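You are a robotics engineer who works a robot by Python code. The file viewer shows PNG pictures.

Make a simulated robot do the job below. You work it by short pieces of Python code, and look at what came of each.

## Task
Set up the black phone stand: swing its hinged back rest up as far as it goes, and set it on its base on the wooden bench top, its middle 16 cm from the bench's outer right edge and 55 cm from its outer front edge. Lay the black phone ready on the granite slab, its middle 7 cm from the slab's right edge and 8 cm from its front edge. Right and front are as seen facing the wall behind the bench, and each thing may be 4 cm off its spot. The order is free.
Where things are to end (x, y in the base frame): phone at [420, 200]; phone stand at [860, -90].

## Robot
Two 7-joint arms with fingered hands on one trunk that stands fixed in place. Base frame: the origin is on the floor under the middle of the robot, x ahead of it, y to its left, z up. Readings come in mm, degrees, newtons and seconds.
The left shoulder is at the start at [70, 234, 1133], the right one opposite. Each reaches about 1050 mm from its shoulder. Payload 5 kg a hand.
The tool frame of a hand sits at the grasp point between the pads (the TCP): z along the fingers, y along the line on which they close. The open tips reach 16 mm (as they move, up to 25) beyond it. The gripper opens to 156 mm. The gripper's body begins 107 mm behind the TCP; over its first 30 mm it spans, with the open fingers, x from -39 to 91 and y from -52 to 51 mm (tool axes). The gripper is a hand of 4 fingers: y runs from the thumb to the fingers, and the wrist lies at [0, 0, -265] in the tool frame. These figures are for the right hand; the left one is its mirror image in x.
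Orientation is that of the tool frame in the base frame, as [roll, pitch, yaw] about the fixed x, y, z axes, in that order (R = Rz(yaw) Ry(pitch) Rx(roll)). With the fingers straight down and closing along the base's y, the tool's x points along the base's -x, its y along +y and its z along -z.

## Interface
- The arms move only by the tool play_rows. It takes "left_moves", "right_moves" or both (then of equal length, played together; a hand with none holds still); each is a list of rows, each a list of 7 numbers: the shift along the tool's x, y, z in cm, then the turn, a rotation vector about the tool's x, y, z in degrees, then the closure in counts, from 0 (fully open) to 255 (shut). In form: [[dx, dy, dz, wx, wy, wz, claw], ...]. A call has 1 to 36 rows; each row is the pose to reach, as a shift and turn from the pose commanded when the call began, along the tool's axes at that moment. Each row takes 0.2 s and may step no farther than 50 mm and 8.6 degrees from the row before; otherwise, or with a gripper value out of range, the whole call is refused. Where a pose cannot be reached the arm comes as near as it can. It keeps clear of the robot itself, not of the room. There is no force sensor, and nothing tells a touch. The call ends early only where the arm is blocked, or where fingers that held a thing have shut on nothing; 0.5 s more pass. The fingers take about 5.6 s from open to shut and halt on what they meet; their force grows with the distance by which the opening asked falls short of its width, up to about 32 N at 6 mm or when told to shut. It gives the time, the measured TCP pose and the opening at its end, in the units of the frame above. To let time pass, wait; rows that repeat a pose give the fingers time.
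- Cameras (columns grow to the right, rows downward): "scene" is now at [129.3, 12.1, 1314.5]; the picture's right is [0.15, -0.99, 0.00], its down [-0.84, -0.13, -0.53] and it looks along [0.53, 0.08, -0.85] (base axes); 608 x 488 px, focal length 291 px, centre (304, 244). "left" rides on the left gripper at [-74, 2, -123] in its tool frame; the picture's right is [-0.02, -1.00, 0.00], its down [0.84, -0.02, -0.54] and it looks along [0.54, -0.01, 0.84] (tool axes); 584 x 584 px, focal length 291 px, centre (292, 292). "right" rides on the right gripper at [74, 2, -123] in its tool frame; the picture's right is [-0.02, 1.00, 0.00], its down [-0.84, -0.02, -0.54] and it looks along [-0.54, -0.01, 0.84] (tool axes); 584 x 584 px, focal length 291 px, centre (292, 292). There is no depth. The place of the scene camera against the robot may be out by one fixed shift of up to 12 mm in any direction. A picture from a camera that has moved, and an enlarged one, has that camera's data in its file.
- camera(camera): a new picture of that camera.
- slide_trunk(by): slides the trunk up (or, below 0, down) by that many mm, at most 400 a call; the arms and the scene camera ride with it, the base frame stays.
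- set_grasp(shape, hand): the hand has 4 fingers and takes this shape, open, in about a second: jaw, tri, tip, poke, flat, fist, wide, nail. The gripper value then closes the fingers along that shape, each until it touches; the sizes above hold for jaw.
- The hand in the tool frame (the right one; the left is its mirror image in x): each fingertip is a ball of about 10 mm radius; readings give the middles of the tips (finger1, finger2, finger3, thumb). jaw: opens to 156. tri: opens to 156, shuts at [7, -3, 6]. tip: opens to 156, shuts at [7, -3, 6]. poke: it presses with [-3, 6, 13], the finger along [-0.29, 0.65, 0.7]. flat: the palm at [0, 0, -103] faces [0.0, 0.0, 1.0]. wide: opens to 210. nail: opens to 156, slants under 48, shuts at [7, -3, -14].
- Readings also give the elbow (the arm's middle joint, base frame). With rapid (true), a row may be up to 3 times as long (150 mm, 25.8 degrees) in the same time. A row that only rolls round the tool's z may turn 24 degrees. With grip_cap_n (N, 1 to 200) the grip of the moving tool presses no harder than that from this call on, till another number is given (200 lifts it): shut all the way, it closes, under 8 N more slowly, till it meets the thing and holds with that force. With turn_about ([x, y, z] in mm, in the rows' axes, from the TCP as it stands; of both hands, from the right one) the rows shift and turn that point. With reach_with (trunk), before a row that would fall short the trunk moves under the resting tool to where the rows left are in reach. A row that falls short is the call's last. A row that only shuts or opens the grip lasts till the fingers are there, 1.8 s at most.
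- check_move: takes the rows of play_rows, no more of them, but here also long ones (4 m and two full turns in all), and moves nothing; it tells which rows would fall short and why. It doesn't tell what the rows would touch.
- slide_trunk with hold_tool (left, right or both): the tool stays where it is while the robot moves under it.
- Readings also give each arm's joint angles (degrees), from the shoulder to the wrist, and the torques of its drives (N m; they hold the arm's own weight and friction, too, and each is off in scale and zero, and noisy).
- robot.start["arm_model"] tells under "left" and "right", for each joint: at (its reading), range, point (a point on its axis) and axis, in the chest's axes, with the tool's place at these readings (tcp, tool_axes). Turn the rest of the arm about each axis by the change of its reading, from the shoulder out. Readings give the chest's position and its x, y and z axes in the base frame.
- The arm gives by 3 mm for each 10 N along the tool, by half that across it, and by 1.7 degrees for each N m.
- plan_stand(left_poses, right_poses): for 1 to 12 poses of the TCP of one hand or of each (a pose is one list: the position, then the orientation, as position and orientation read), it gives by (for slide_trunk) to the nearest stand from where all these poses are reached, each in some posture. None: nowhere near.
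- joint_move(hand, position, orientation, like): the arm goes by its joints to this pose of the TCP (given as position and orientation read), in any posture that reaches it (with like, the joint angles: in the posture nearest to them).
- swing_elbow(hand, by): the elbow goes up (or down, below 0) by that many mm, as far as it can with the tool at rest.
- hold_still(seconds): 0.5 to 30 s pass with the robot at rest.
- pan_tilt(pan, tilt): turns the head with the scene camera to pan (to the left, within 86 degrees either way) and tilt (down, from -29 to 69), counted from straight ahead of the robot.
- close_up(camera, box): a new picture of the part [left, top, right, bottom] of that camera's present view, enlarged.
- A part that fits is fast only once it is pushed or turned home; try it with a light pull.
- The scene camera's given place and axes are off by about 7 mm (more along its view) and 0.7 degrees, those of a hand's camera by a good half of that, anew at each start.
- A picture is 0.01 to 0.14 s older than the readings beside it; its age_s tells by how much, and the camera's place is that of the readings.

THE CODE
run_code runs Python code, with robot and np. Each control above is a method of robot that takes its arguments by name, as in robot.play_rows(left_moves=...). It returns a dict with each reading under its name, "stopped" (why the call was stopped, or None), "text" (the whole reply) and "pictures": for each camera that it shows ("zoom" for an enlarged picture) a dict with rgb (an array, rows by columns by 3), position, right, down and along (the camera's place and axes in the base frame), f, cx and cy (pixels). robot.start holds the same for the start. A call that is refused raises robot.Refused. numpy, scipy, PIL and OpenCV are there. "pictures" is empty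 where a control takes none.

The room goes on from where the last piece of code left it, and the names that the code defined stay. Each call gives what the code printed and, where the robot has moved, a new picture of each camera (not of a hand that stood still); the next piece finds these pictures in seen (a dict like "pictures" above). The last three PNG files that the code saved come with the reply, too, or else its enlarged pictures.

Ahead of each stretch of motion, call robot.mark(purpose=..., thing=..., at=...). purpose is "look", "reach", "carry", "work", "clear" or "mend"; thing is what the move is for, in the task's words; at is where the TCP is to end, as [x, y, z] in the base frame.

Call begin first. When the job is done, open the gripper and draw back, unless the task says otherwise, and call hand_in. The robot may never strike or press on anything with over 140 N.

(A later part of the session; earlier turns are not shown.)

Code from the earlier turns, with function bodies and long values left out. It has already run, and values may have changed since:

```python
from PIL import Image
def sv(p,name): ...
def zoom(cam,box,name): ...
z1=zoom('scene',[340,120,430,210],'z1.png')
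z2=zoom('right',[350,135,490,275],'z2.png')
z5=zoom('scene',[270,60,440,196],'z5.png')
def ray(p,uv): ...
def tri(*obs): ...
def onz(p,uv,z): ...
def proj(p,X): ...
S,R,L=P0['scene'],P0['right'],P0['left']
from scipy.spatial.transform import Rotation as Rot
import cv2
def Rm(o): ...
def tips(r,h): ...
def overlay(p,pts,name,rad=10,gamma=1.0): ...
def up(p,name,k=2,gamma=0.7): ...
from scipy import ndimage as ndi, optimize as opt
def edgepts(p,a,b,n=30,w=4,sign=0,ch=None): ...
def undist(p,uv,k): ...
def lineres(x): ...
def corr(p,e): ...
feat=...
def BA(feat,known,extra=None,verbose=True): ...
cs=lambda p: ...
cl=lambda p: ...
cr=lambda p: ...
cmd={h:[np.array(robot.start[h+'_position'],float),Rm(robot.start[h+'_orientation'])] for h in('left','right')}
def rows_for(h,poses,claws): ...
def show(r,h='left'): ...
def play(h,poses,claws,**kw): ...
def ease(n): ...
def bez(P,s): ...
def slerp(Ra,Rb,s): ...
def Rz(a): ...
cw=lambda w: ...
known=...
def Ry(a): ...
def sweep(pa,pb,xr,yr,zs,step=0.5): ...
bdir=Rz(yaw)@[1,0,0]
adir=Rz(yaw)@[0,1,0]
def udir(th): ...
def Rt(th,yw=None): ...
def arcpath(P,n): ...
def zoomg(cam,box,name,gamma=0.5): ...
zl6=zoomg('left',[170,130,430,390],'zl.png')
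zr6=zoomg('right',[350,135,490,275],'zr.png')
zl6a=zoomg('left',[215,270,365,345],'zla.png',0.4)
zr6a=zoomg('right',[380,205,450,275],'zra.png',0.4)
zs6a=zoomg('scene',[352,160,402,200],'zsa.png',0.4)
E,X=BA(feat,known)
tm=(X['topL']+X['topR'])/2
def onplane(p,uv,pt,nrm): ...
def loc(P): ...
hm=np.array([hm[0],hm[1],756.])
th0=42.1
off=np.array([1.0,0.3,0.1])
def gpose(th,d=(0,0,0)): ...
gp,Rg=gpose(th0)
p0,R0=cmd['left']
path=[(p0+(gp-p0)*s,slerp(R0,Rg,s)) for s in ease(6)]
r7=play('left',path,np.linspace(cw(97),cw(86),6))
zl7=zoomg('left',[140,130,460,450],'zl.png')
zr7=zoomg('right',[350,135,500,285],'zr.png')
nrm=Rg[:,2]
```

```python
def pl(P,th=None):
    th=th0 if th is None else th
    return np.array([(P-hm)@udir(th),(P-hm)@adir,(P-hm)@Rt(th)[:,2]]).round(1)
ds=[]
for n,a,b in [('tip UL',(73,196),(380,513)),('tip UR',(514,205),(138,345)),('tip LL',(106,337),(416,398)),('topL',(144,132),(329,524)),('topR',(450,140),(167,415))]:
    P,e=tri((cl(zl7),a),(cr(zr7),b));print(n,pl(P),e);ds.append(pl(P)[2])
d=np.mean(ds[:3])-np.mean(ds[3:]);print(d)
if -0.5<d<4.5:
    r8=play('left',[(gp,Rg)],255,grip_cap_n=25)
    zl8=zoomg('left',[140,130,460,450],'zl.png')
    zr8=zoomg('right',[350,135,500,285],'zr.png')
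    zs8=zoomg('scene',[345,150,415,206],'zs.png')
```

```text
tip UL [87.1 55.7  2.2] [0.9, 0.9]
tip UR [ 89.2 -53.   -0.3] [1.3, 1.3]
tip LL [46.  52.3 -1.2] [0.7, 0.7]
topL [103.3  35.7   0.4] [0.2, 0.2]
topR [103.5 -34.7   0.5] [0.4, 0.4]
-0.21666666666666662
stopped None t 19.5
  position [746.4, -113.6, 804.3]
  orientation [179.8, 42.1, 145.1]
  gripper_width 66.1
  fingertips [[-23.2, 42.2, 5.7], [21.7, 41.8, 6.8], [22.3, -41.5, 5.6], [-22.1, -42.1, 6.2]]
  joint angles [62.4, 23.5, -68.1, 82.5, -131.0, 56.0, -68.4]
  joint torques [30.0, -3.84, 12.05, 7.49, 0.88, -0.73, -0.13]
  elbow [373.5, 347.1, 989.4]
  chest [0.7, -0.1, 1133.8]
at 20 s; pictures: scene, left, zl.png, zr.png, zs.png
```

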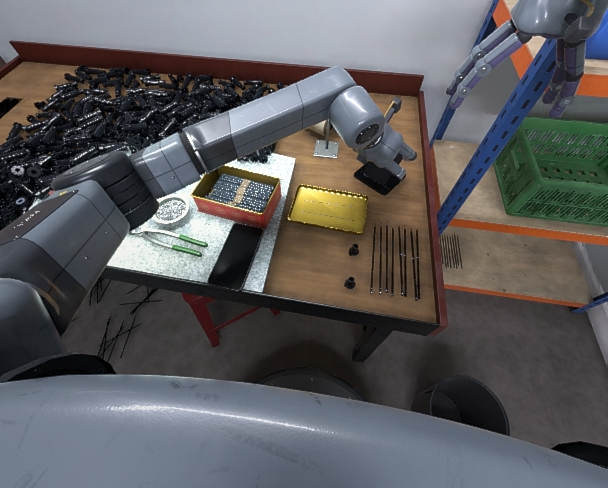

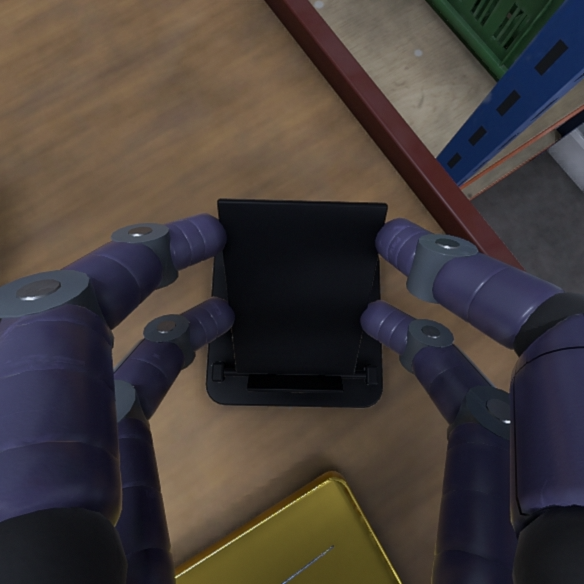

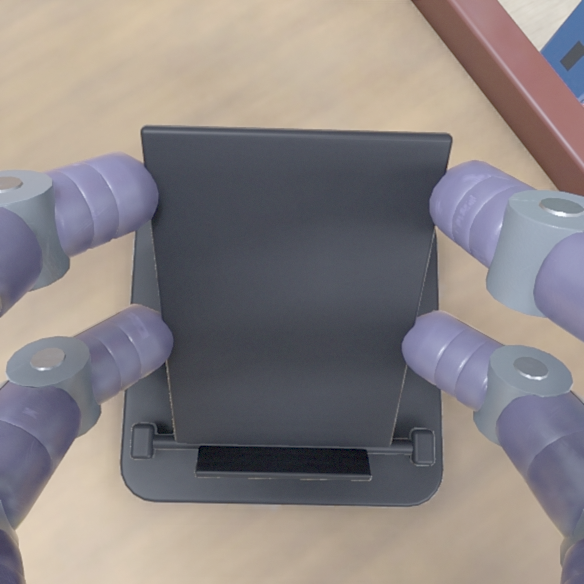

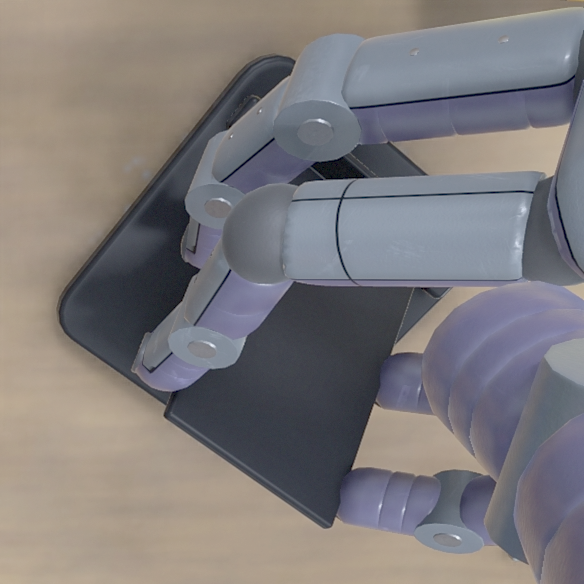

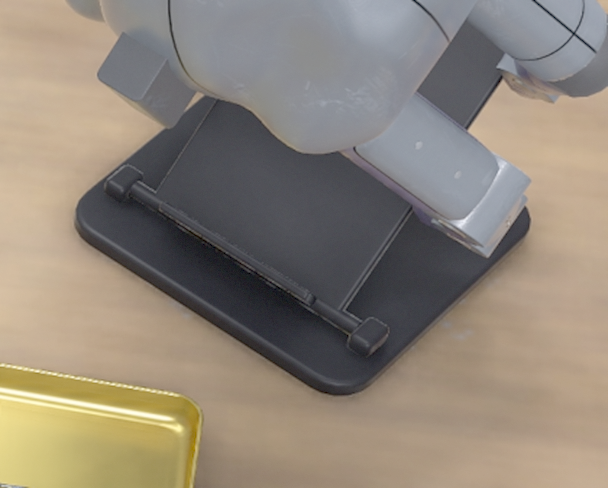

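```python
robot.mark(purpose='work',thing='phone stand back rest',at=[float(a) for a in gpose(70)[0].round()])
ss=ease(7)
path=[gpose(th0+(62-th0)*s,(0,0,-1.2*min(1,(i+1)/2))) for i,s in enumerate(ss)]
r9=play('left',path,255)
zl9=zoomg('left',[140,130,460,450],'zl.png')
zr9=zoomg('right',[350,135,500,285],'zr.png')
zs9=zoomg('scene',[345,150,415,206],'zs.png')
```

```text
stopped stopped in row 4 (left hand): the held thing left the tool; the commanded pose is now the measured one t 20.6
  position [736.0, -107.2, 810.2]
  orientation [179.9, 53.4, 145.1]
  gripper_width 43.5
  fingertips [[-21.3, 8.7, -2.6], [22.3, 35.2, 4.8], [22.0, -36.3, 5.2], [-21.6, -18.2, 0.0]]
  joint angles [57.4, 29.6, -67.5, 91.8, -141.0, 46.1, -60.9]
  joint torques [29.27, -4.03, 13.36, 7.82, 0.76, -1.31, -0.2]
  elbow [346.5, 380.0, 972.0]
  chest [0.5, 0.4, 1133.8]
at 22 s; pictures: scene, left, zl.png, zr.png, zs.png
```

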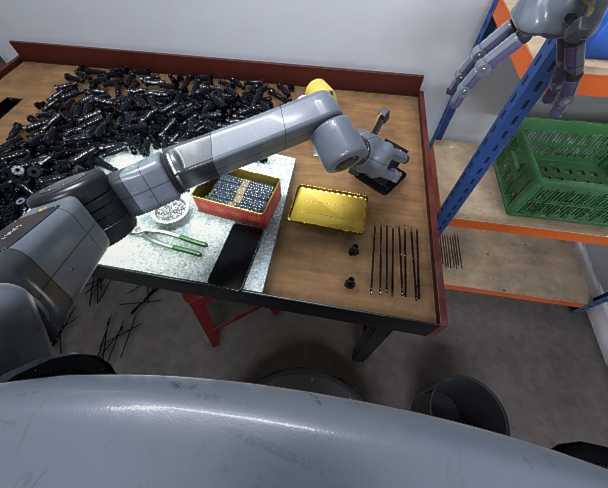

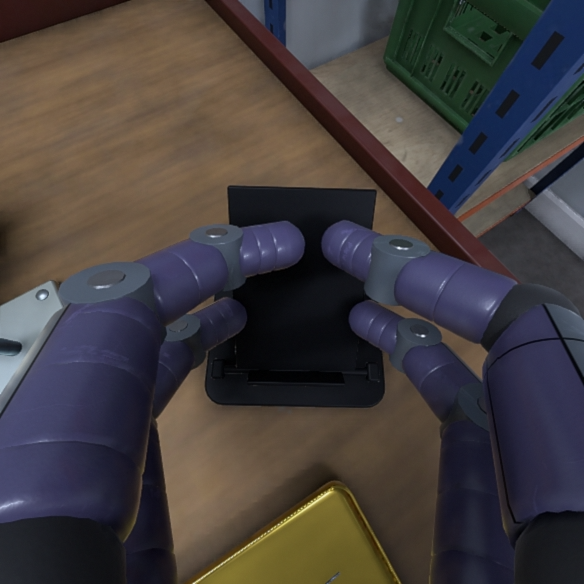

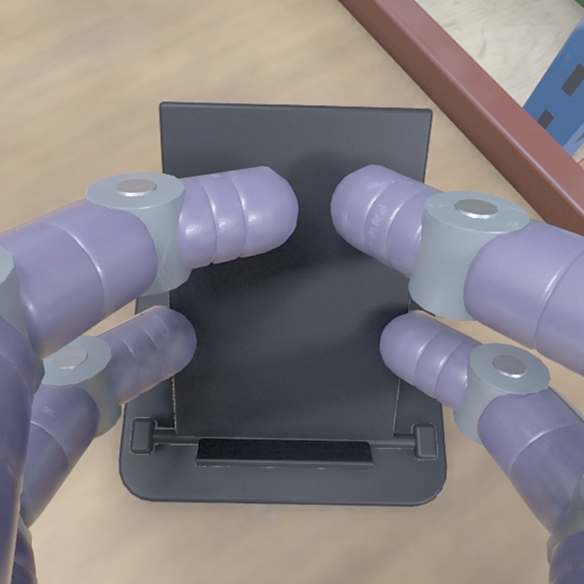

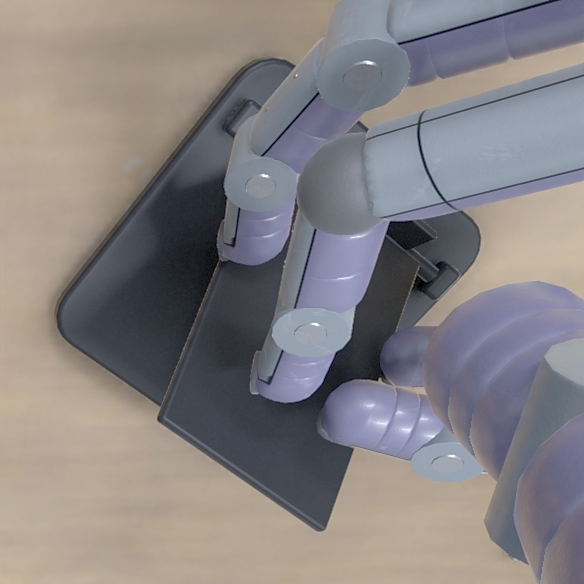

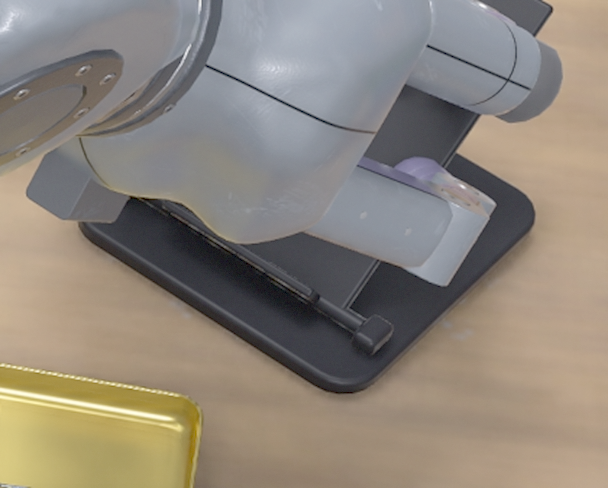

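```python
cmd['left']=[np.array(r9['left_position'],float),Rm(r9['left_orientation'])]
robot.mark(purpose='mend',thing='phone stand back rest',at=[745,-112,798])
r10=play('left',[tuple(cmd['left'])],cw(86))
zl10=zoomg('left',[140,130,460,450],'zl.png')
zr10=zoomg('right',[350,135,500,285],'zr.png')
zr10a=zoomg('right',[385,195,435,245],'zra.png')
```

```text
stopped None t 23.1
  position [736.3, -107.4, 810.1]
  orientation [179.9, 53.3, 145.2]
  gripper_width 85.6
  fingertips [[-22.2, 52.5, 5.7], [21.3, 52.6, 5.5], [21.8, -53.2, 6.6], [-21.9, -52.4, 6.4]]
  joint angles [57.4, 29.6, -67.5, 91.7, -140.9, 46.1, -61.0]
  joint torques [27.11, -2.62, 12.28, 7.67, 0.79, -0.94, -0.21]
  elbow [346.5, 380.0, 972.0]
  chest [0.7, 0.0, 1133.8]
at 23 s; pictures: scene, left, zl.png, zr.png, zra.png
```

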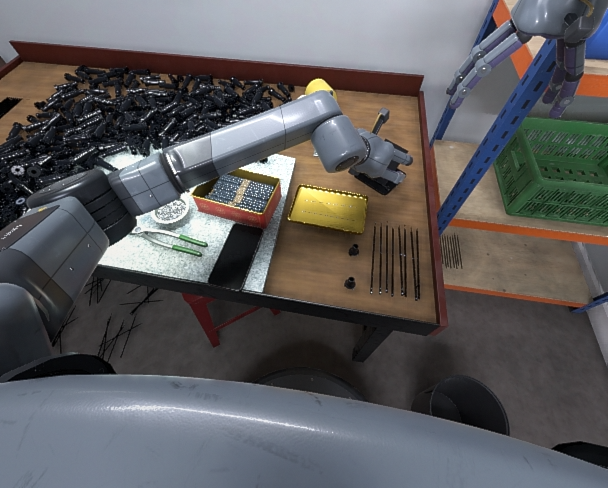

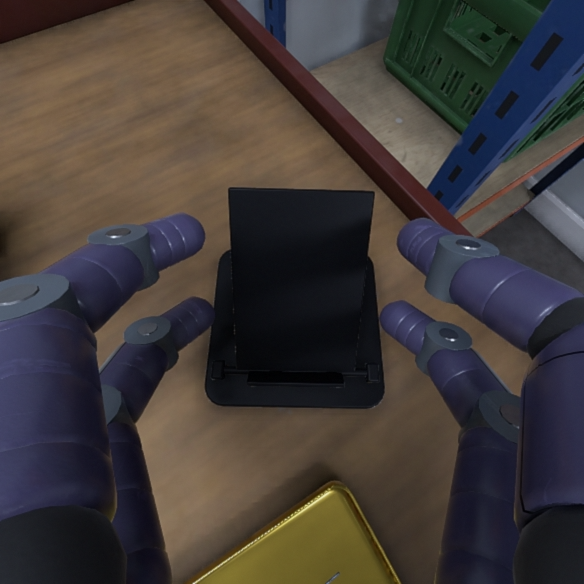

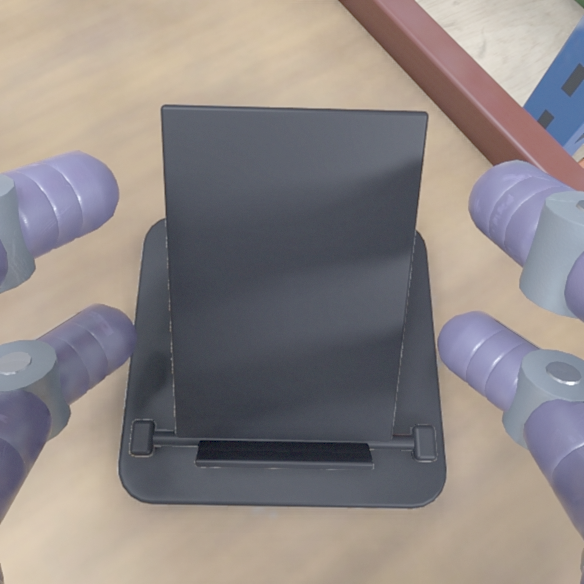

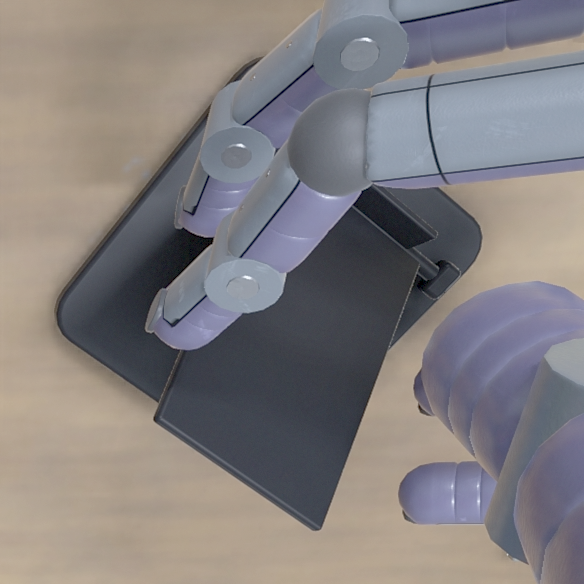

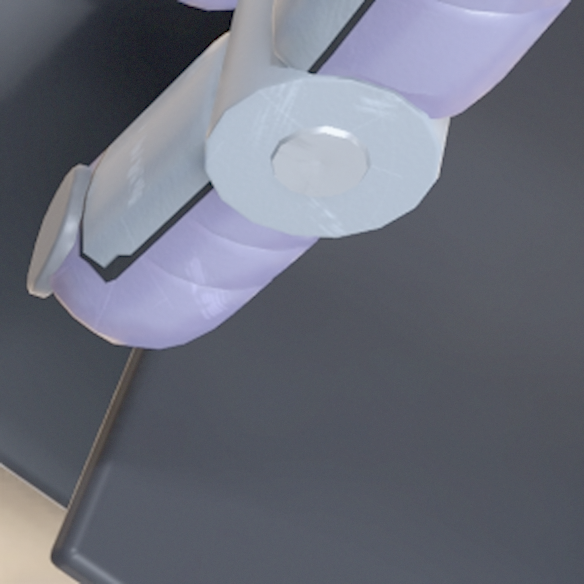

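```python
TLp,e1=tri((cl(zl10),(163,108)),(cr(zr10),(319,527)));TRp,e2=tri((cl(zl10),(427,115)),(cr(zr10),(157,418)))
HL,e3=tri((cl(zl10),(142,436)),(cr(zr10),(442,280)))
HRp=onz(cl(zl10),(426,441),759.2);HLp=onz(cl(zl10),(142,436),759.2)
print(loc(TLp),loc(TRp),loc(HL),loc(HLp),loc(HRp),e1,e2,e3)
print('before',loc(onz(cl(zl7),(142,442),759.2)),loc(onz(cl(zl7),(424,447),759.2)),loc(tri((cl(zl7),(144,132)),(cr(zr7),(329,524)))[0]),loc(tri((cl(zl7),(450,140)),(cr(zr7),(167,415)))[0]))
print('tip UL',tri((cl(zl10),(74,196)),(cr(zr10),(429,493))),tips(r10,'left')[0])
print('tip UR',tri((cl(zl10),(513,204)),(cr(zr10a),(140,262))),tips(r10,'left')[3])
overlay(cr(zr10),tips(r10,'left'),'o1.png',gamma=0.5)
overlay(cr(zr8),tips(r8,'left'),'o2.png',gamma=0.5)
overlay(cl(zl8),tips(r8,'left'),'o3.png',gamma=0.5)
```

```text
[ 80.   37.4 820.4] [ 80.  -34.3 821. ] [1.000e-01 4.830e+01 7.564e+02] [-7.000e-01  4.750e+01  7.592e+02] [-5.000e-01 -4.540e+01  7.592e+02] [0.2, 0.2] [0.4, 0.4] [0.6, 0.6]
before [7.000e-01 4.670e+01 7.592e+02] [ 6.000e-01 -4.610e+01  7.592e+02] [ 76.9  35.7 824.9] [ 77.1 -34.7 825. ]
tip UL (array([785.2, -70.8, 820.3]), [0.4, 0.4]) [780.85492811 -74.41967666 824.54772139]
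tip UR (array([ 722.9, -160.7,  824.7]), [1.7, 1.7]) [ 721.42204398 -160.85885771  823.77943556]
at 23 s; pictures: o1.png, o2.png, o3.png
```

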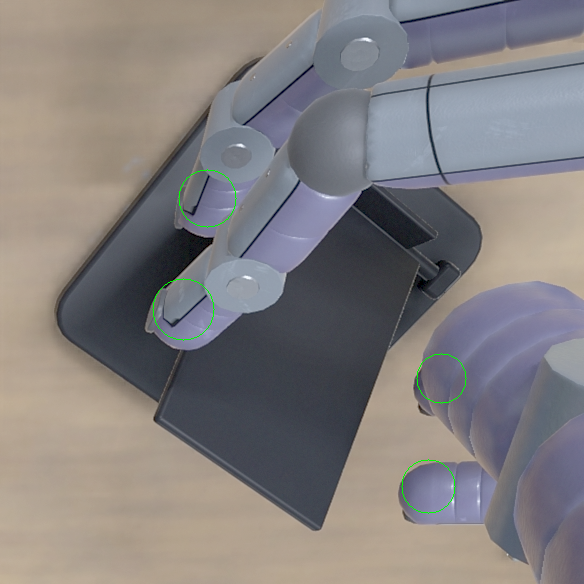

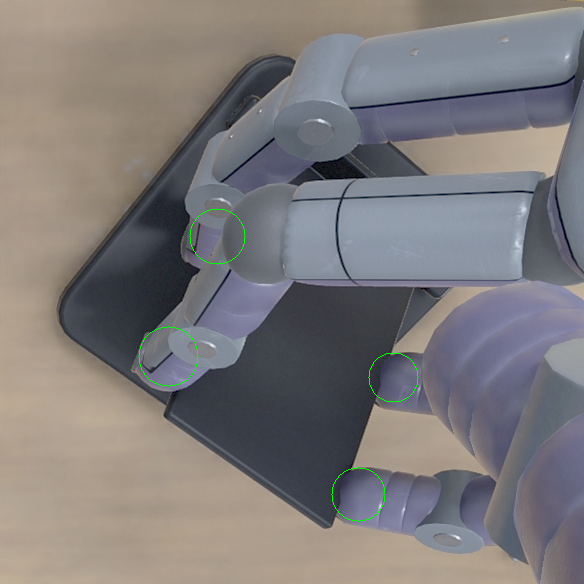

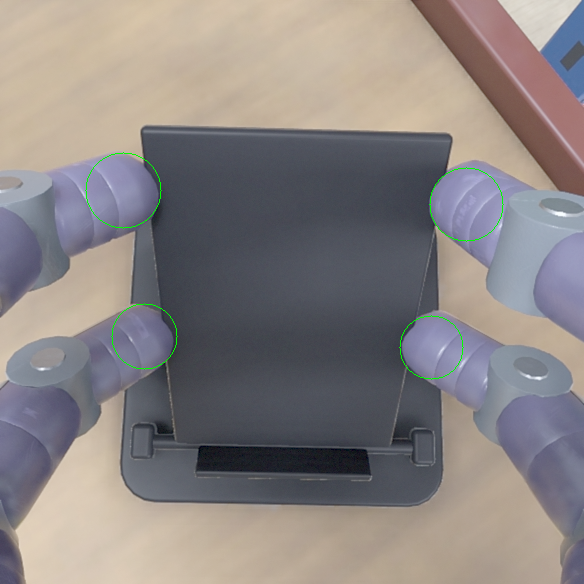

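```python
hm0=hm.copy()
hm=hm0-0.7*bdir+1.1*adir
th0=38.8;rel=5.9
off=np.array([0.3,0.0,0.0])
def gpose(th,d=(0,0,0)):
    Rr=Rt(th-rel)
    c=hm+off+np.array(d)+64*udir(th)+2.25*Rt(th)[:,2]
    return c-6*Rr[:,2],Rr
gp,Rg=gpose(th0)
p0,R0=cmd['left']
robot.mark(purpose='mend',thing='phone stand back rest',at=[float(a) for a in gp.round()])
r11=play('left',[(p0+(gp-p0)*s,slerp(R0,Rg,s)) for s in ease(6)],cw(86))
print([pl(t) for t in tips(r11,'left')])
zl11=zoomg('left',[140,130,460,450],'zl.png')
zr11=zoomg('right',[350,135,500,285],'zr.png')
```

```text
stopped None t 24.7
  position [748.7, -113.8, 798.2]
  orientation [-179.8, 32.6, 145.6]
  gripper_width 85.7
  fingertips [[-22.2, 52.5, 5.7], [21.3, 52.6, 5.5], [21.8, -53.2, 6.6], [-21.9, -52.4, 6.4]]
  joint angles [66.0, 18.3, -68.6, 73.9, -124.8, 64.3, -72.8]
  joint torques [31.4, -4.5, 11.9, 7.3, 1.05, -0.6, -0.24]
  elbow [387.1, 315.0, 1004.4]
  chest [0.7, -0.1, 1133.8]
[array([84.5, 52.8,  4.8]), array([41.3, 52.8, -0.1]), array([ 41. , -53. ,   0.8]), array([ 84.5, -52.1,   5.4])]
at 25 s; pictures: scene, left, zl.png, zr.png
```

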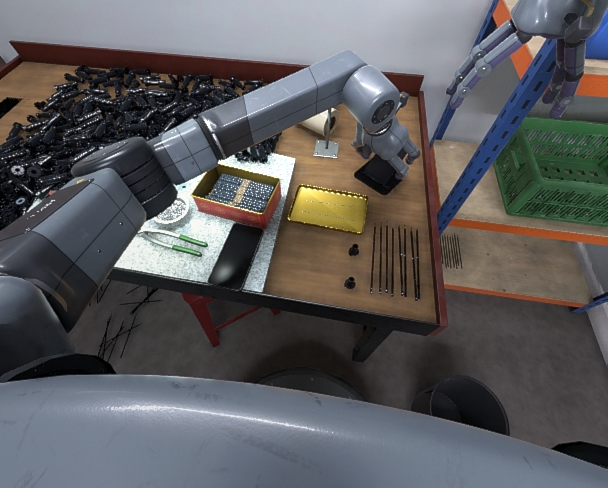

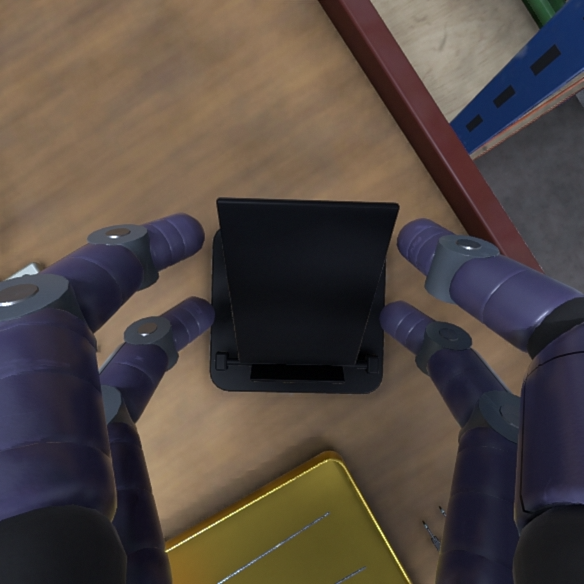

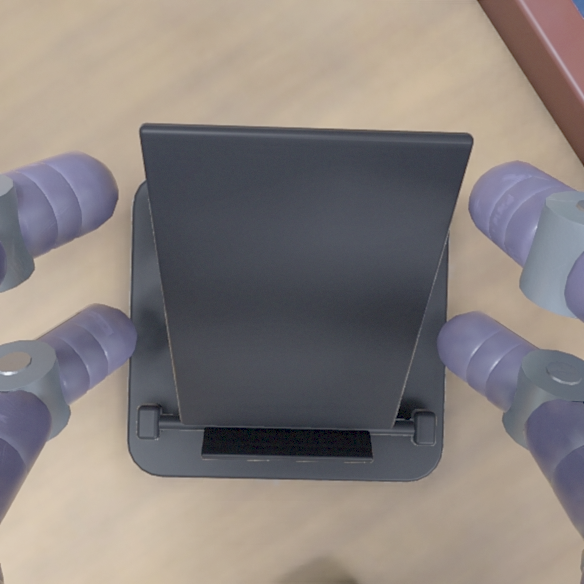

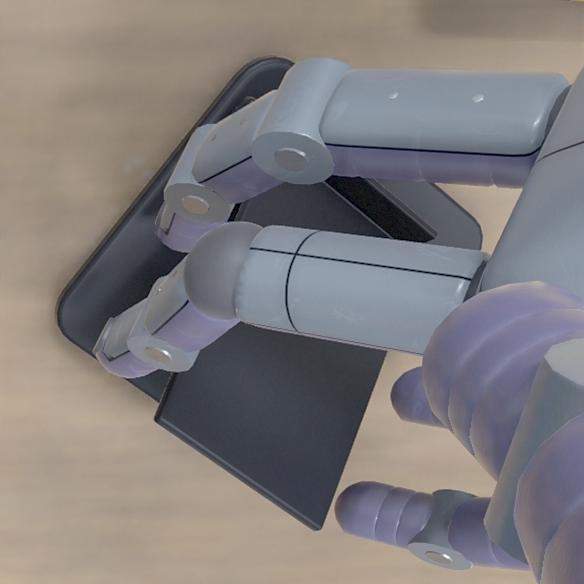

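```python
A=pl(tri((cl(zl11),(142,130)),(cr(zr11),(319,527)))[0]);B=pl(tri((cl(zl11),(471,140)),(cr(zr11),(157,418)))[0])
print(A,B, pl(onz(cl(zl11),(149,422),759.2)),pl(onz(cl(zl11),(425,427),759.2)))
a_=pl(onplane(cl(zl11),(142,130),hm,Rt(th0)[:,2]));b_=pl(onplane(cl(zl11),(471,140),hm,Rt(th0)[:,2]));print(a_,b_)
da=float(np.clip((a_[1]+b_[1])/2,-1.5,1.5))*0.7;print(da)
hm=hm+da*adir
gp,Rg=gpose(th0)
r12=play('left',[(gp,Rg),(gp,Rg)],255,grip_cap_n=200)
print([pl(t) for t in tips(r12,'left')])
zl12=zoomg('left',[140,130,460,450],'zl.png')
zr12=zoomg('right',[350,135,500,285],'zr.png')
zs12=zoomg('scene',[345,150,415,206],'zs.png')
```

```text
[104.8  34.   -2.3] [105.1 -36.8  -2.3] [ 3.5 44.7 -1.3] [  3.8 -48.2  -1. ]
[103.7  34.5   0. ] [103.9 -37.7  -0. ]
-1.0499999999999998
stopped None t 26.4
  position [749.0, -116.3, 801.8]
  orientation [-179.6, 32.1, 145.6]
  gripper_width 61.1
  fingertips [[-22.4, 35.0, 5.3], [22.3, 43.0, 4.7], [21.6, -41.4, 4.8], [-21.4, -38.7, 4.6]]
  joint angles [66.3, 17.9, -68.4, 73.4, -124.2, 65.0, -73.1]
  joint torques [28.72, -4.18, 9.47, 5.79, 0.69, -0.5, -0.2]
  elbow [391.0, 312.7, 1006.5]
  chest [0.4, 0.0, 1133.9]
[array([88.3, 34.5,  3. ]), array([44. , 42.3, -2.8]), array([ 44.9, -42.1,  -3. ]), array([ 87.7, -39.2,   1.8])]
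at 26 s; pictures: scene, left, zl.png, zr.png, zs.png
```

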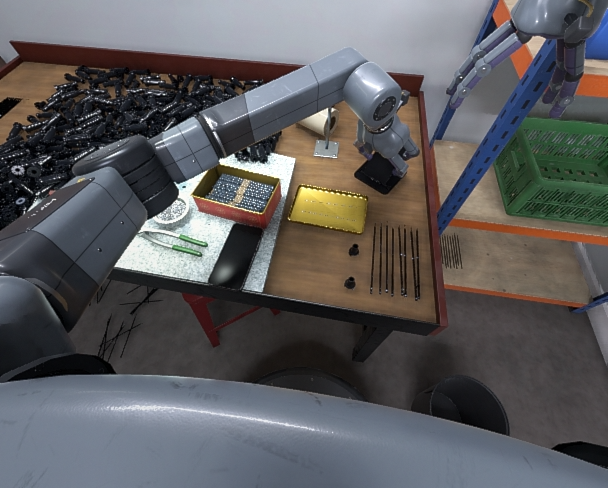

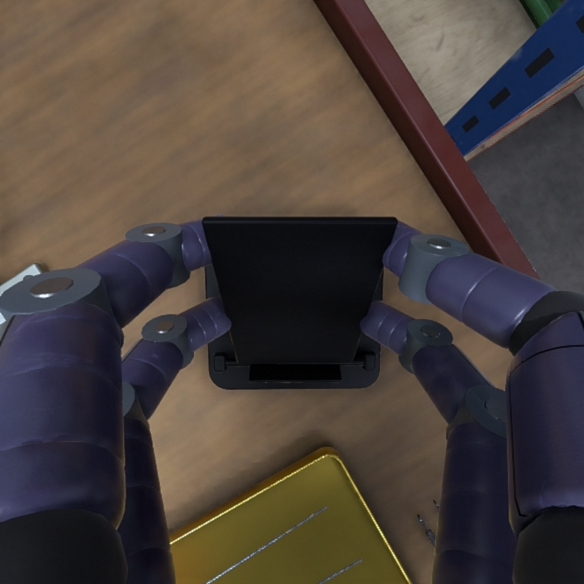

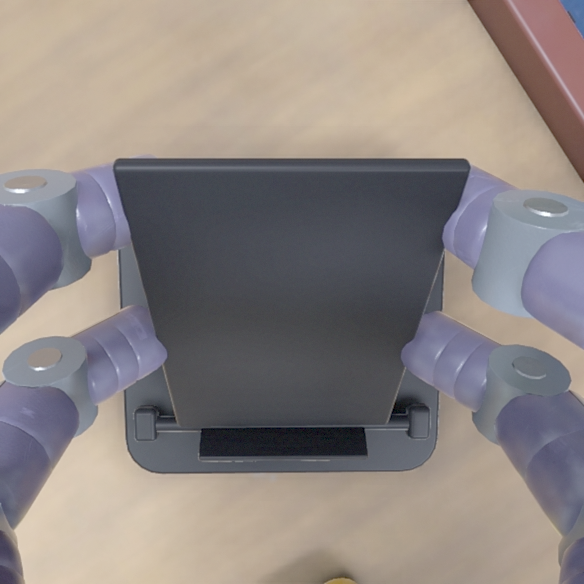

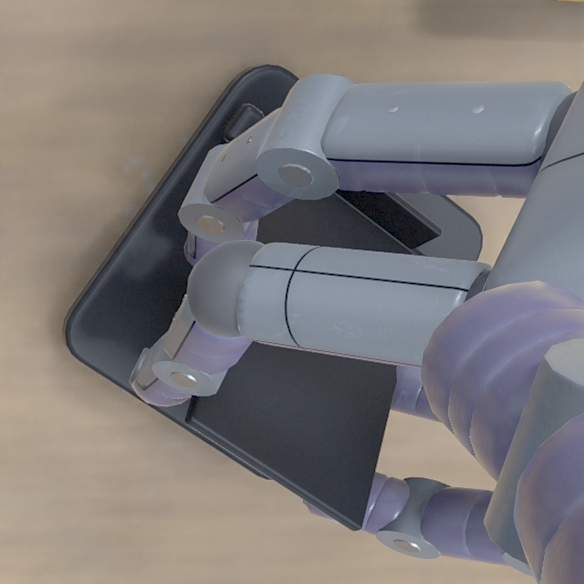

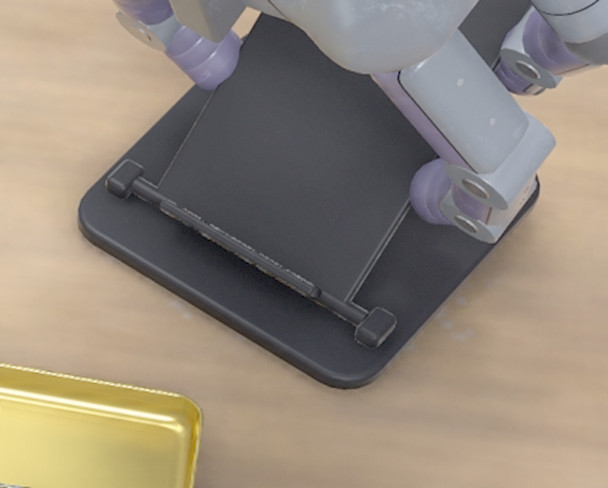

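```python
from scipy.spatial import ConvexHull
def bpts(p):
    im=cv2.GaussianBlur(np.asarray(p['rgb']).astype(np.float32),(0,0),1.0)
    r,g,b=im[...,0],im[...,1],im[...,2]
    wood=((r-b)>0.16*(r+10))&(r>28)
    dark=(im.mean(2)<48)&((b-r)<16)&~wood
    dk=ndi.binary_opening(dark,iterations=3)
    wd=ndi.binary_opening(wood,iterations=2)
    e=ndi.binary_dilation(dk,iterations=2)&wd&~ndi.binary_erosion(wd,border_value=1)
    v,u=np.nonzero(e);return np.c_[u,v][::4]+0.5
dims0=np.array([-20,86,55,12,-10,-4.5,104,35.2])
def model(x,dims):
    f,bk,hw,rc,zb_,zt_,Lp,pw=dims
    P=[]
    for cx,cy,a0 in((bk-rc,hw-rc,0),(f+rc,hw-rc,90),(f+rc,-hw+rc,180),(bk-rc,-hw+rc,270)):
        for a in np.radians(a0+np.linspace(0,90,7)):
            for rr,z in((rc-1.2,zb_),(rc,zb_+1.2),(rc,zt_-1.2),(rc-1.2,zt_)): P.append([cx+rr*np.cos(a),cy+rr*np.sin(a),z])
    Q=np.array([[u,s*pw,t] for u in(0,Lp) for s in(-1,1) for t in(-1,1)])@Ry(-x[6]).T
    Rw=Rz(x[3])@Ry(-x[4])@Rot.from_euler('x',x[5],degrees=True).as_matrix()
    K={'hL':[0,47,3.2],'hR':[0,-47,3.2],'tL':Ry(-x[6])@[Lp-.5,pw-.4,0.5],'tR':Ry(-x[6])@[Lp-.5,-pw+.4,0.5]}
    return np.array(P)@Rw.T+x[:3],Q@Rw.T+x[:3],{k:Rw@np.array(v)+x[:3] for k,v in K.items()}
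def projn(p,W):
    v=W-p['position'];a=v@p['along'];return np.c_[p['cx']+p['f']*(v@p['right'])/a,p['cy']+p['f']*(v@p['down'])/a]
def sd(uv,pts):
    eq=ConvexHull(uv).equations;return (pts@eq[:,:2].T+eq[:,2]).max(1)
def fitstand(views,x0,marks=(),fitdims=False,name='fit.png'):
    B=[bpts(p) for p in views];x=np.r_[x0,dims] if fitdims else np.array(x0,float)
    def dist(x):
        P,Q,K=model(x[:7],x[7:] if fitdims else dims)
        return [np.minimum(sd(projn(p,P),b),sd(projn(p,Q),b))*np.linalg.norm(x[:3]-p['position'])/p['f'] if len(b) else np.zeros(0) for p,b in zip(views,B)],K
    def res(x):
        D,K=dist(x);r=[d/np.sqrt(max(1,len(d))/40) for d in D]
        for p,k,uv in marks: r.append(2*(proj(p,K[k])-uv)*np.linalg.norm(K[k]-p['position'])/p['f'])
        if fitdims: r.append((x[7:]-dims0)*.5);r.append(x[4:6]*5)
        return np.concatenate(r)
    B0=B
    for gate in(8,3,1.5):
        B=B0;D,_=dist(x);B=[b[np.abs(d)<gate] for b,d in zip(B0,D)]
        x=opt.least_squares(res,x,loss='soft_l1',f_scale=0.4).x
    D,_=dist(x);print('fit pin',x[:3].round(1),'yaw,tip,roll',x[3:6].round(1),'hinge',x[6].round(1),'rms',[(len(d),round(float(np.sqrt((d**2).mean())),2)) for d in D if len(d)])
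    ims=[];P,Q,K=model(x[:7],x[7:] if fitdims else dims)
    for p,b in zip(views,B):
        im=(255*(np.asarray(p['rgb'])/255.)**.5).astype(np.uint8).copy()
        for W in(P,Q):
            uv=projn(p,W);cv2.polylines(im,[uv[ConvexHull(uv).vertices].round().astype(np.int32)],True,(0,255,0),1)
        for u,v in b.astype(int): im[v,u]=(255,0,0)
        ims.append(cv2.copyMakeBorder(im,0,584-im.shape[0],0,0,cv2.BORDER_CONSTANT))
    Image.fromarray(np.hstack(ims)).save(name)
    return x
dims=dims0.copy()
v=[cl(zl6),cr(z2),cs(z1)]
x=fitstand(v,np.r_[hm0,-34.6,0,0,42],[(v[0],'hL',(141,396)),(v[0],'hR',(405,404)),(v[1],'hL',(476,298)),(v[1],'hR',(265,123)),(v[2],'hL',(165,271)),(v[2],'hR',(318,369))],True,'f0.png')
dims=x[7:];print(dims.round(1))
v=[cl(zl11),cr(zr11)]
x11=fitstand(v,np.r_[hm,-34.6,0,0,39],[(v[0],'hL',(149,422)),(v[0],'hR',(425,427))],name='f1.png')
v=[cl(zl12),cr(zr12),cs(zs12)]
x12=fitstand(v,np.r_[hm,-33,3,0,44],[(v[0],'hL',(146,423)),(v[0],'hR',(419,422)),(v[0],'tL',(117,165)),(v[0],'tR',(468,166)),(v[1],'tL',(359,528)),(v[1],'tR',(189,420)),(v[2],'hL',(125,174)),(v[2],'hR',(376,322))])
```

```text
fit pin [709.6 -88.1 755.9] yaw,tip,roll [-34.8   0.1  -0. ] hinge 42.0 rms [(268, 0.29), (195, 0.32), (187, 0.45)]
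[-20.6  87.1  55.4  12.8  -8.5  -3.3 105.3  36. ]
fit pin [709.8 -89.  755.8] yaw,tip,roll [-34.8   0.6  -0.5] hinge 40.0 rms [(242, 0.34), (196, 0.4)]
fit pin [710.7 -89.2 757.5] yaw,tip,roll [-33.    6.6   0.2] hinge 40.8 rms [(164, 0.21), (177, 0.42), (152, 0.29)]
at 26 s; pictures: f0.png, f1.png, fit.png
```

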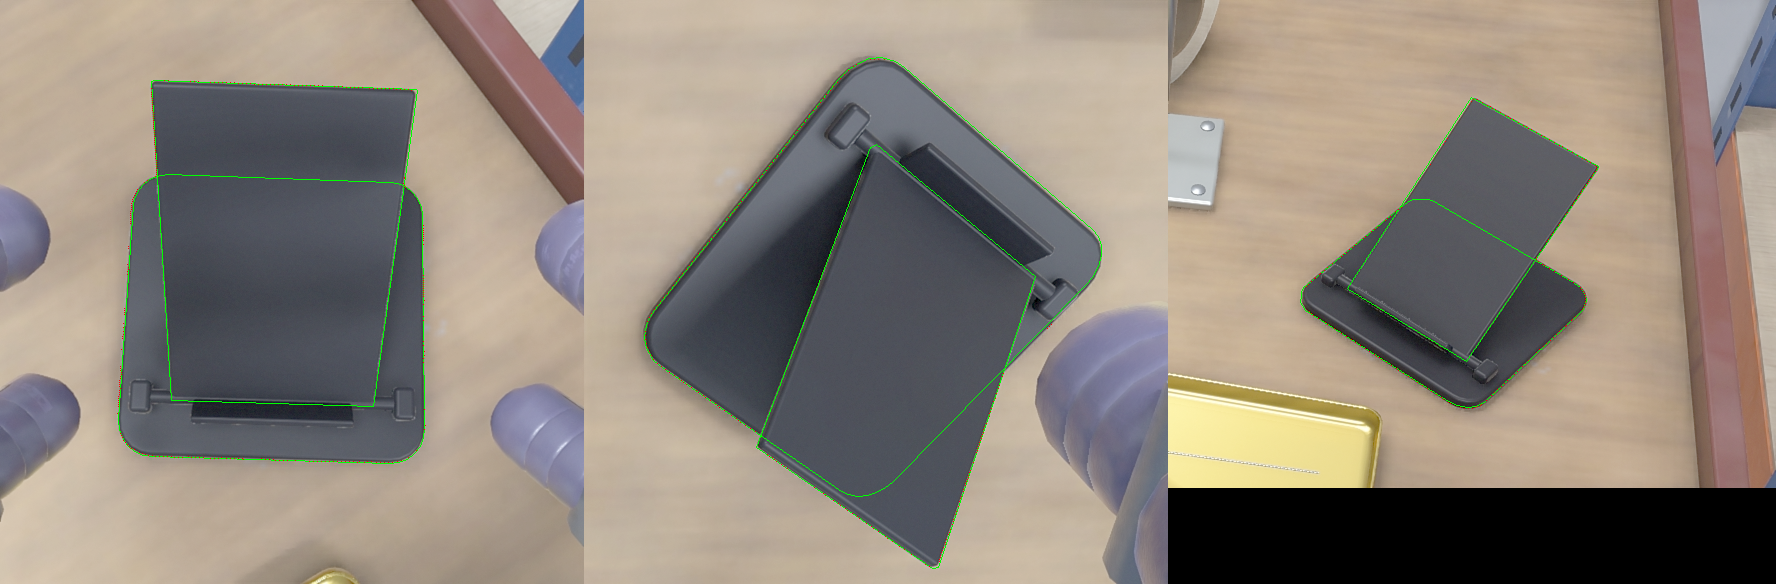

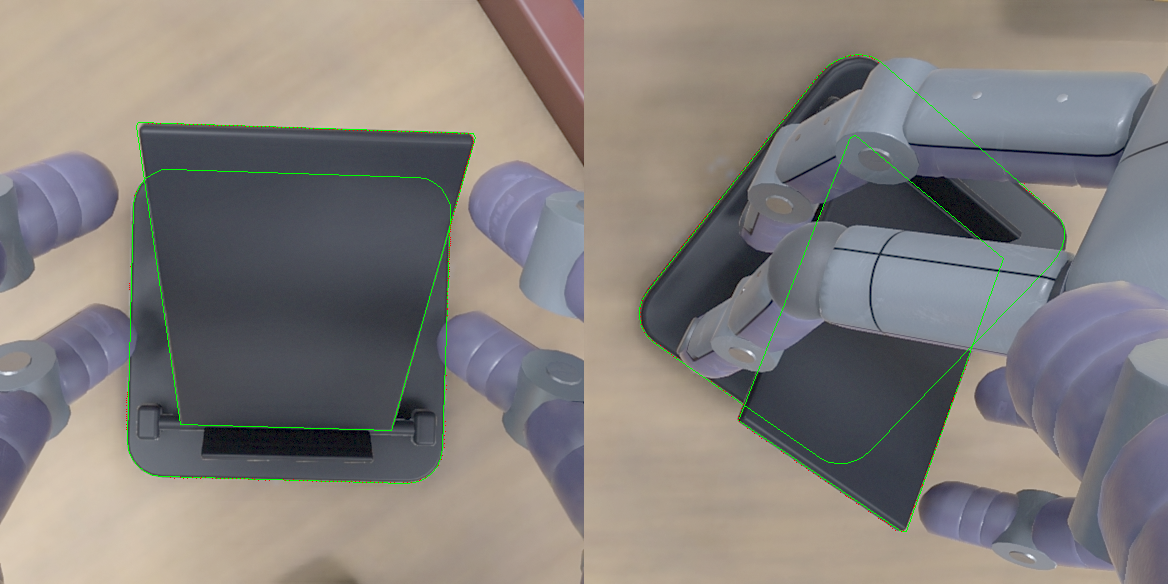

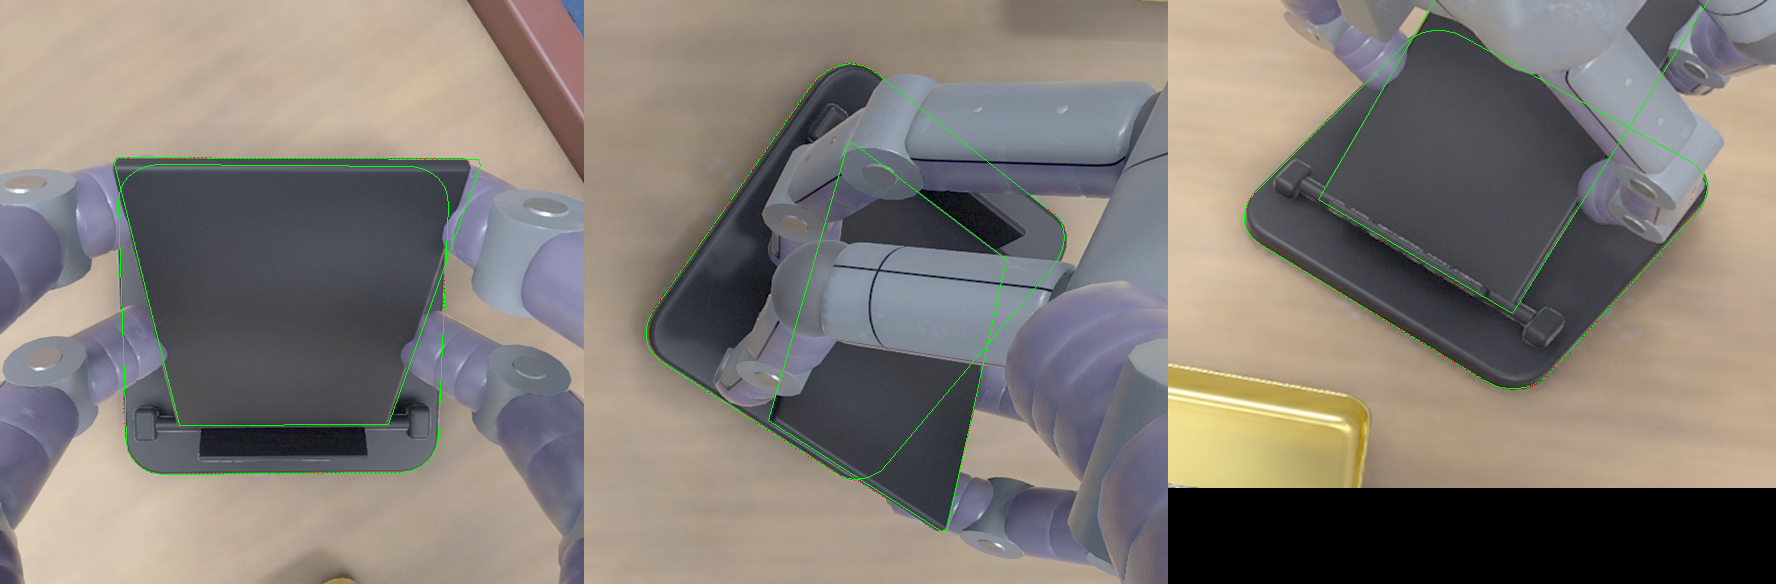

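```python
def vplane(p,a,b):
    o,d1=ray(p,a);_,d2=ray(p,b);n=np.cross(d1,d2);n/=np.linalg.norm(n);return n,n@o
def vline(A,B,z=950):
    M=np.array([A[0][:2],B[0][:2]]);return np.linalg.solve(M,[A[1]-A[0][2]*z,B[1]-B[0][2]*z]).round(0)
print('post foot',onz(cr(R),(273,155),0),onz(cr(R),(263,155),0))
print('post',vline(vplane(cs(S),(444,208),(545,45)),vplane(cr(R),(273,162),(183,500))),vline(vplane(cs(S),(441,234),(552,72)),vplane(cr(R),(262,157),(151,358))))
print('rail',onz(cr(R),(334,50),772),onz(cr(R),(320,50),772), tri((cs(z5),(537,112)),(cr(R),(321,405))))
AM=robot.start['arm_model']
def fk(h,q,chest=(0.5,0,1133.8)):
    m=AM[h];Rr=np.eye(3);t=np.zeros(3);pts=[];axs=[]
    for i in range(7):
        p=Rr@np.array(m['point'][i])+t;a=Rr@np.array(m['axis'][i]);pts.append(p+chest);axs.append(a)
        D=Rot.from_rotvec(a*np.radians(q[i]-m['at'][i])).as_matrix();Rr=D@Rr;t=D@(t-p)+p
    return np.array(pts),np.array(axs),Rr@np.array(m['tcp'])+t+chest
def force(h,ra,rb,at):
    pts,axs,_=fk(h,rb[h+'_joint angles']);J=np.array([np.cross(a,(at-p)/1000) for p,a in zip(pts,axs)])
    d=np.array(rb[h+'_joint torques'])-ra[h+'_joint torques'];w=1/np.array([1.2,1.0,.6,.5,.08,.08,.05])
    return np.linalg.lstsq(J*w[:,None],-d*w,rcond=None)[0].round(1)
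print('force from bench',force('left',r11,r12,hm-20*bdir-[0,0,9]))
robot.mark(purpose='reach',thing='phone stand base',at=[745,-165,775])
r13=robot.set_grasp(shape='poke',hand='right');show(r13,'right');show(r13,'left')
zs13=zoomg('scene',[435,0,608,139],'zs.png',0.7)
```

```text
post foot [ 776.3 -341.3    0. ] [ 775.2 -377.1    0. ]
post [ 771. -334.] [ 674. -319.]
rail [ 571.8 -232.   772. ] [ 571.4 -245.8  772. ] (array([1136.6, -230.5,  771.1]), [0.8, 0.8])
force from bench [-0.9  0.8  6. ]
stopped None t 28.0
  position [686.0, -276.5, 1016.4]
  orientation [-180.0, 0.1, -180.0]
  gripper_width 0.0
  fingertips [[21.7, 14.3, -35.5], [-21.8, 12.5, -36.8], [-22.3, -11.6, -37.1], [1.3, -0.9, 6.0]]
  joint angles [80.0, 45.2, -57.8, 91.6, 83.0, -115.1, -47.2]
  joint torques [29.19, 1.86, 13.49, 1.77, -1.21, -0.03, -0.03]
  elbow [335.1, -463.5, 1103.1]
  chest [0.6, -0.6, 1133.3]
stopped None t 28.0
  position [748.9, -116.3, 802.0]
  orientation [-179.6, 32.0, 145.6]
  gripper_width 61.1
  fingertips [[-21.9, 35.9, 5.7], [22.3, 43.0, 4.7], [21.6, -41.4, 4.8], [-21.4, -38.7, 4.6]]
  joint angles [66.4, 17.8, -68.4, 73.4, -124.3, 65.1, -73.1]
  joint torques [28.4, -3.96, 9.74, 6.19, 0.75, -0.55, -0.23]
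  elbow [391.0, 312.7, 1006.5]
  chest [0.6, -0.6, 1133.3]
at 28 s; pictures: scene, right, zs.png
```

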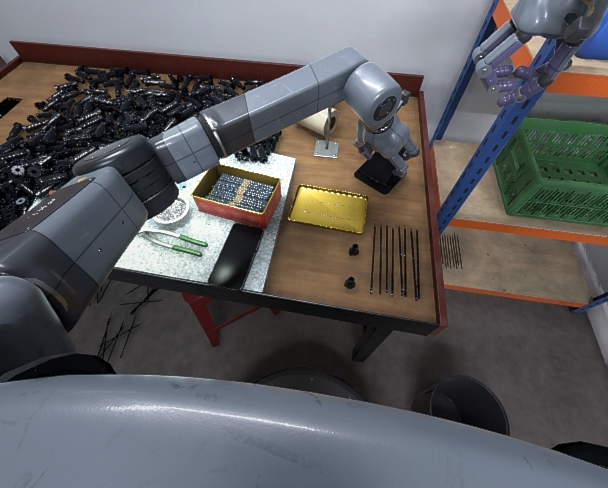

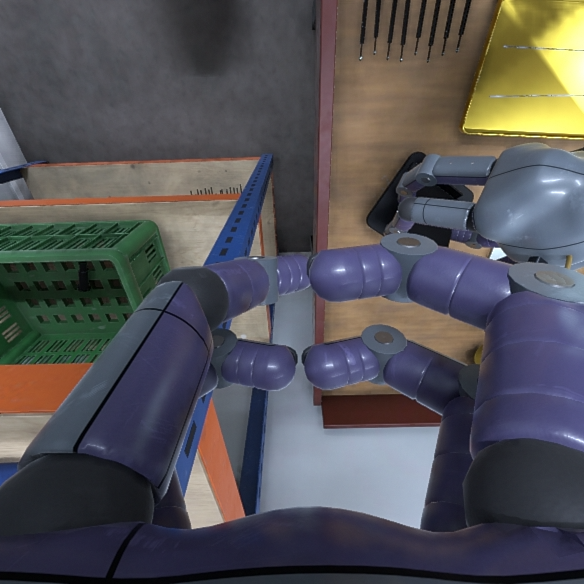

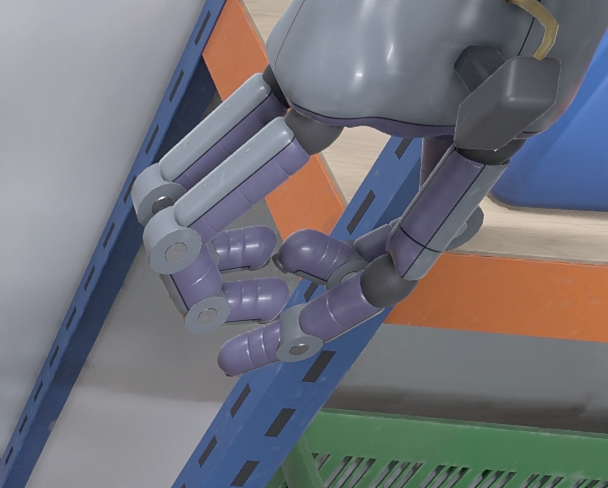

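```python
R13=seen['right'];L13=robot.camera(camera='left')['pictures']['left']
def toolpt(r,h,p,uv,xt):
    P=np.array(r[h+'_position']);Rr=Rm(r[h+'_orientation'])
    return (Rr.T@(onplane(p,uv,P+Rr[:,0]*xt,Rr[:,0])-P)).round(0)
def totool(r,h,W): return (Rm(r[h+'_orientation']).T@(W-np.array(r[h+'_position']))).round(0)
print('R f1 distal',toolpt(r13,'right',cr(R13),(407,241),34),'mid',toolpt(r13,'right',cr(R13),(552,280),35))
print('R f2 distal',toolpt(r13,'right',cr(R13),(384,338),-10))
print('thumb',totool(r13,'right',tri((cs(zs13),(299,349)),(cr(R13),(268,260)))[0]),totool(r13,'right',tri((cs(zs13),(388,282)),(cr(R13),(190,298)))[0]))
print('L distal',toolpt(r13,'left',cl(L13),(152,230),-34),'mid',toolpt(r13,'left',cl(L13),(51,287),-35),toolpt(r13,'left',cl(L13),(165,328),10),toolpt(r13,'left',cl(L13),(437,243),-34),toolpt(r13,'left',cl(L13),(499,409),9))
```

```text
R f1 distal [ 34.  38. -33.] mid [ 35.  65. -62.]
R f2 distal [-10.  36. -34.]
thumb [ 20. -14. -13.] [ 23. -34. -49.]
L distal [-34.  55. -21.] mid [-35.  62. -61.] [ 10.  59. -21.] [-34. -44. -24.] [  9. -63. -58.]
at 28 s; pictures: none, as the robot has not moved
```

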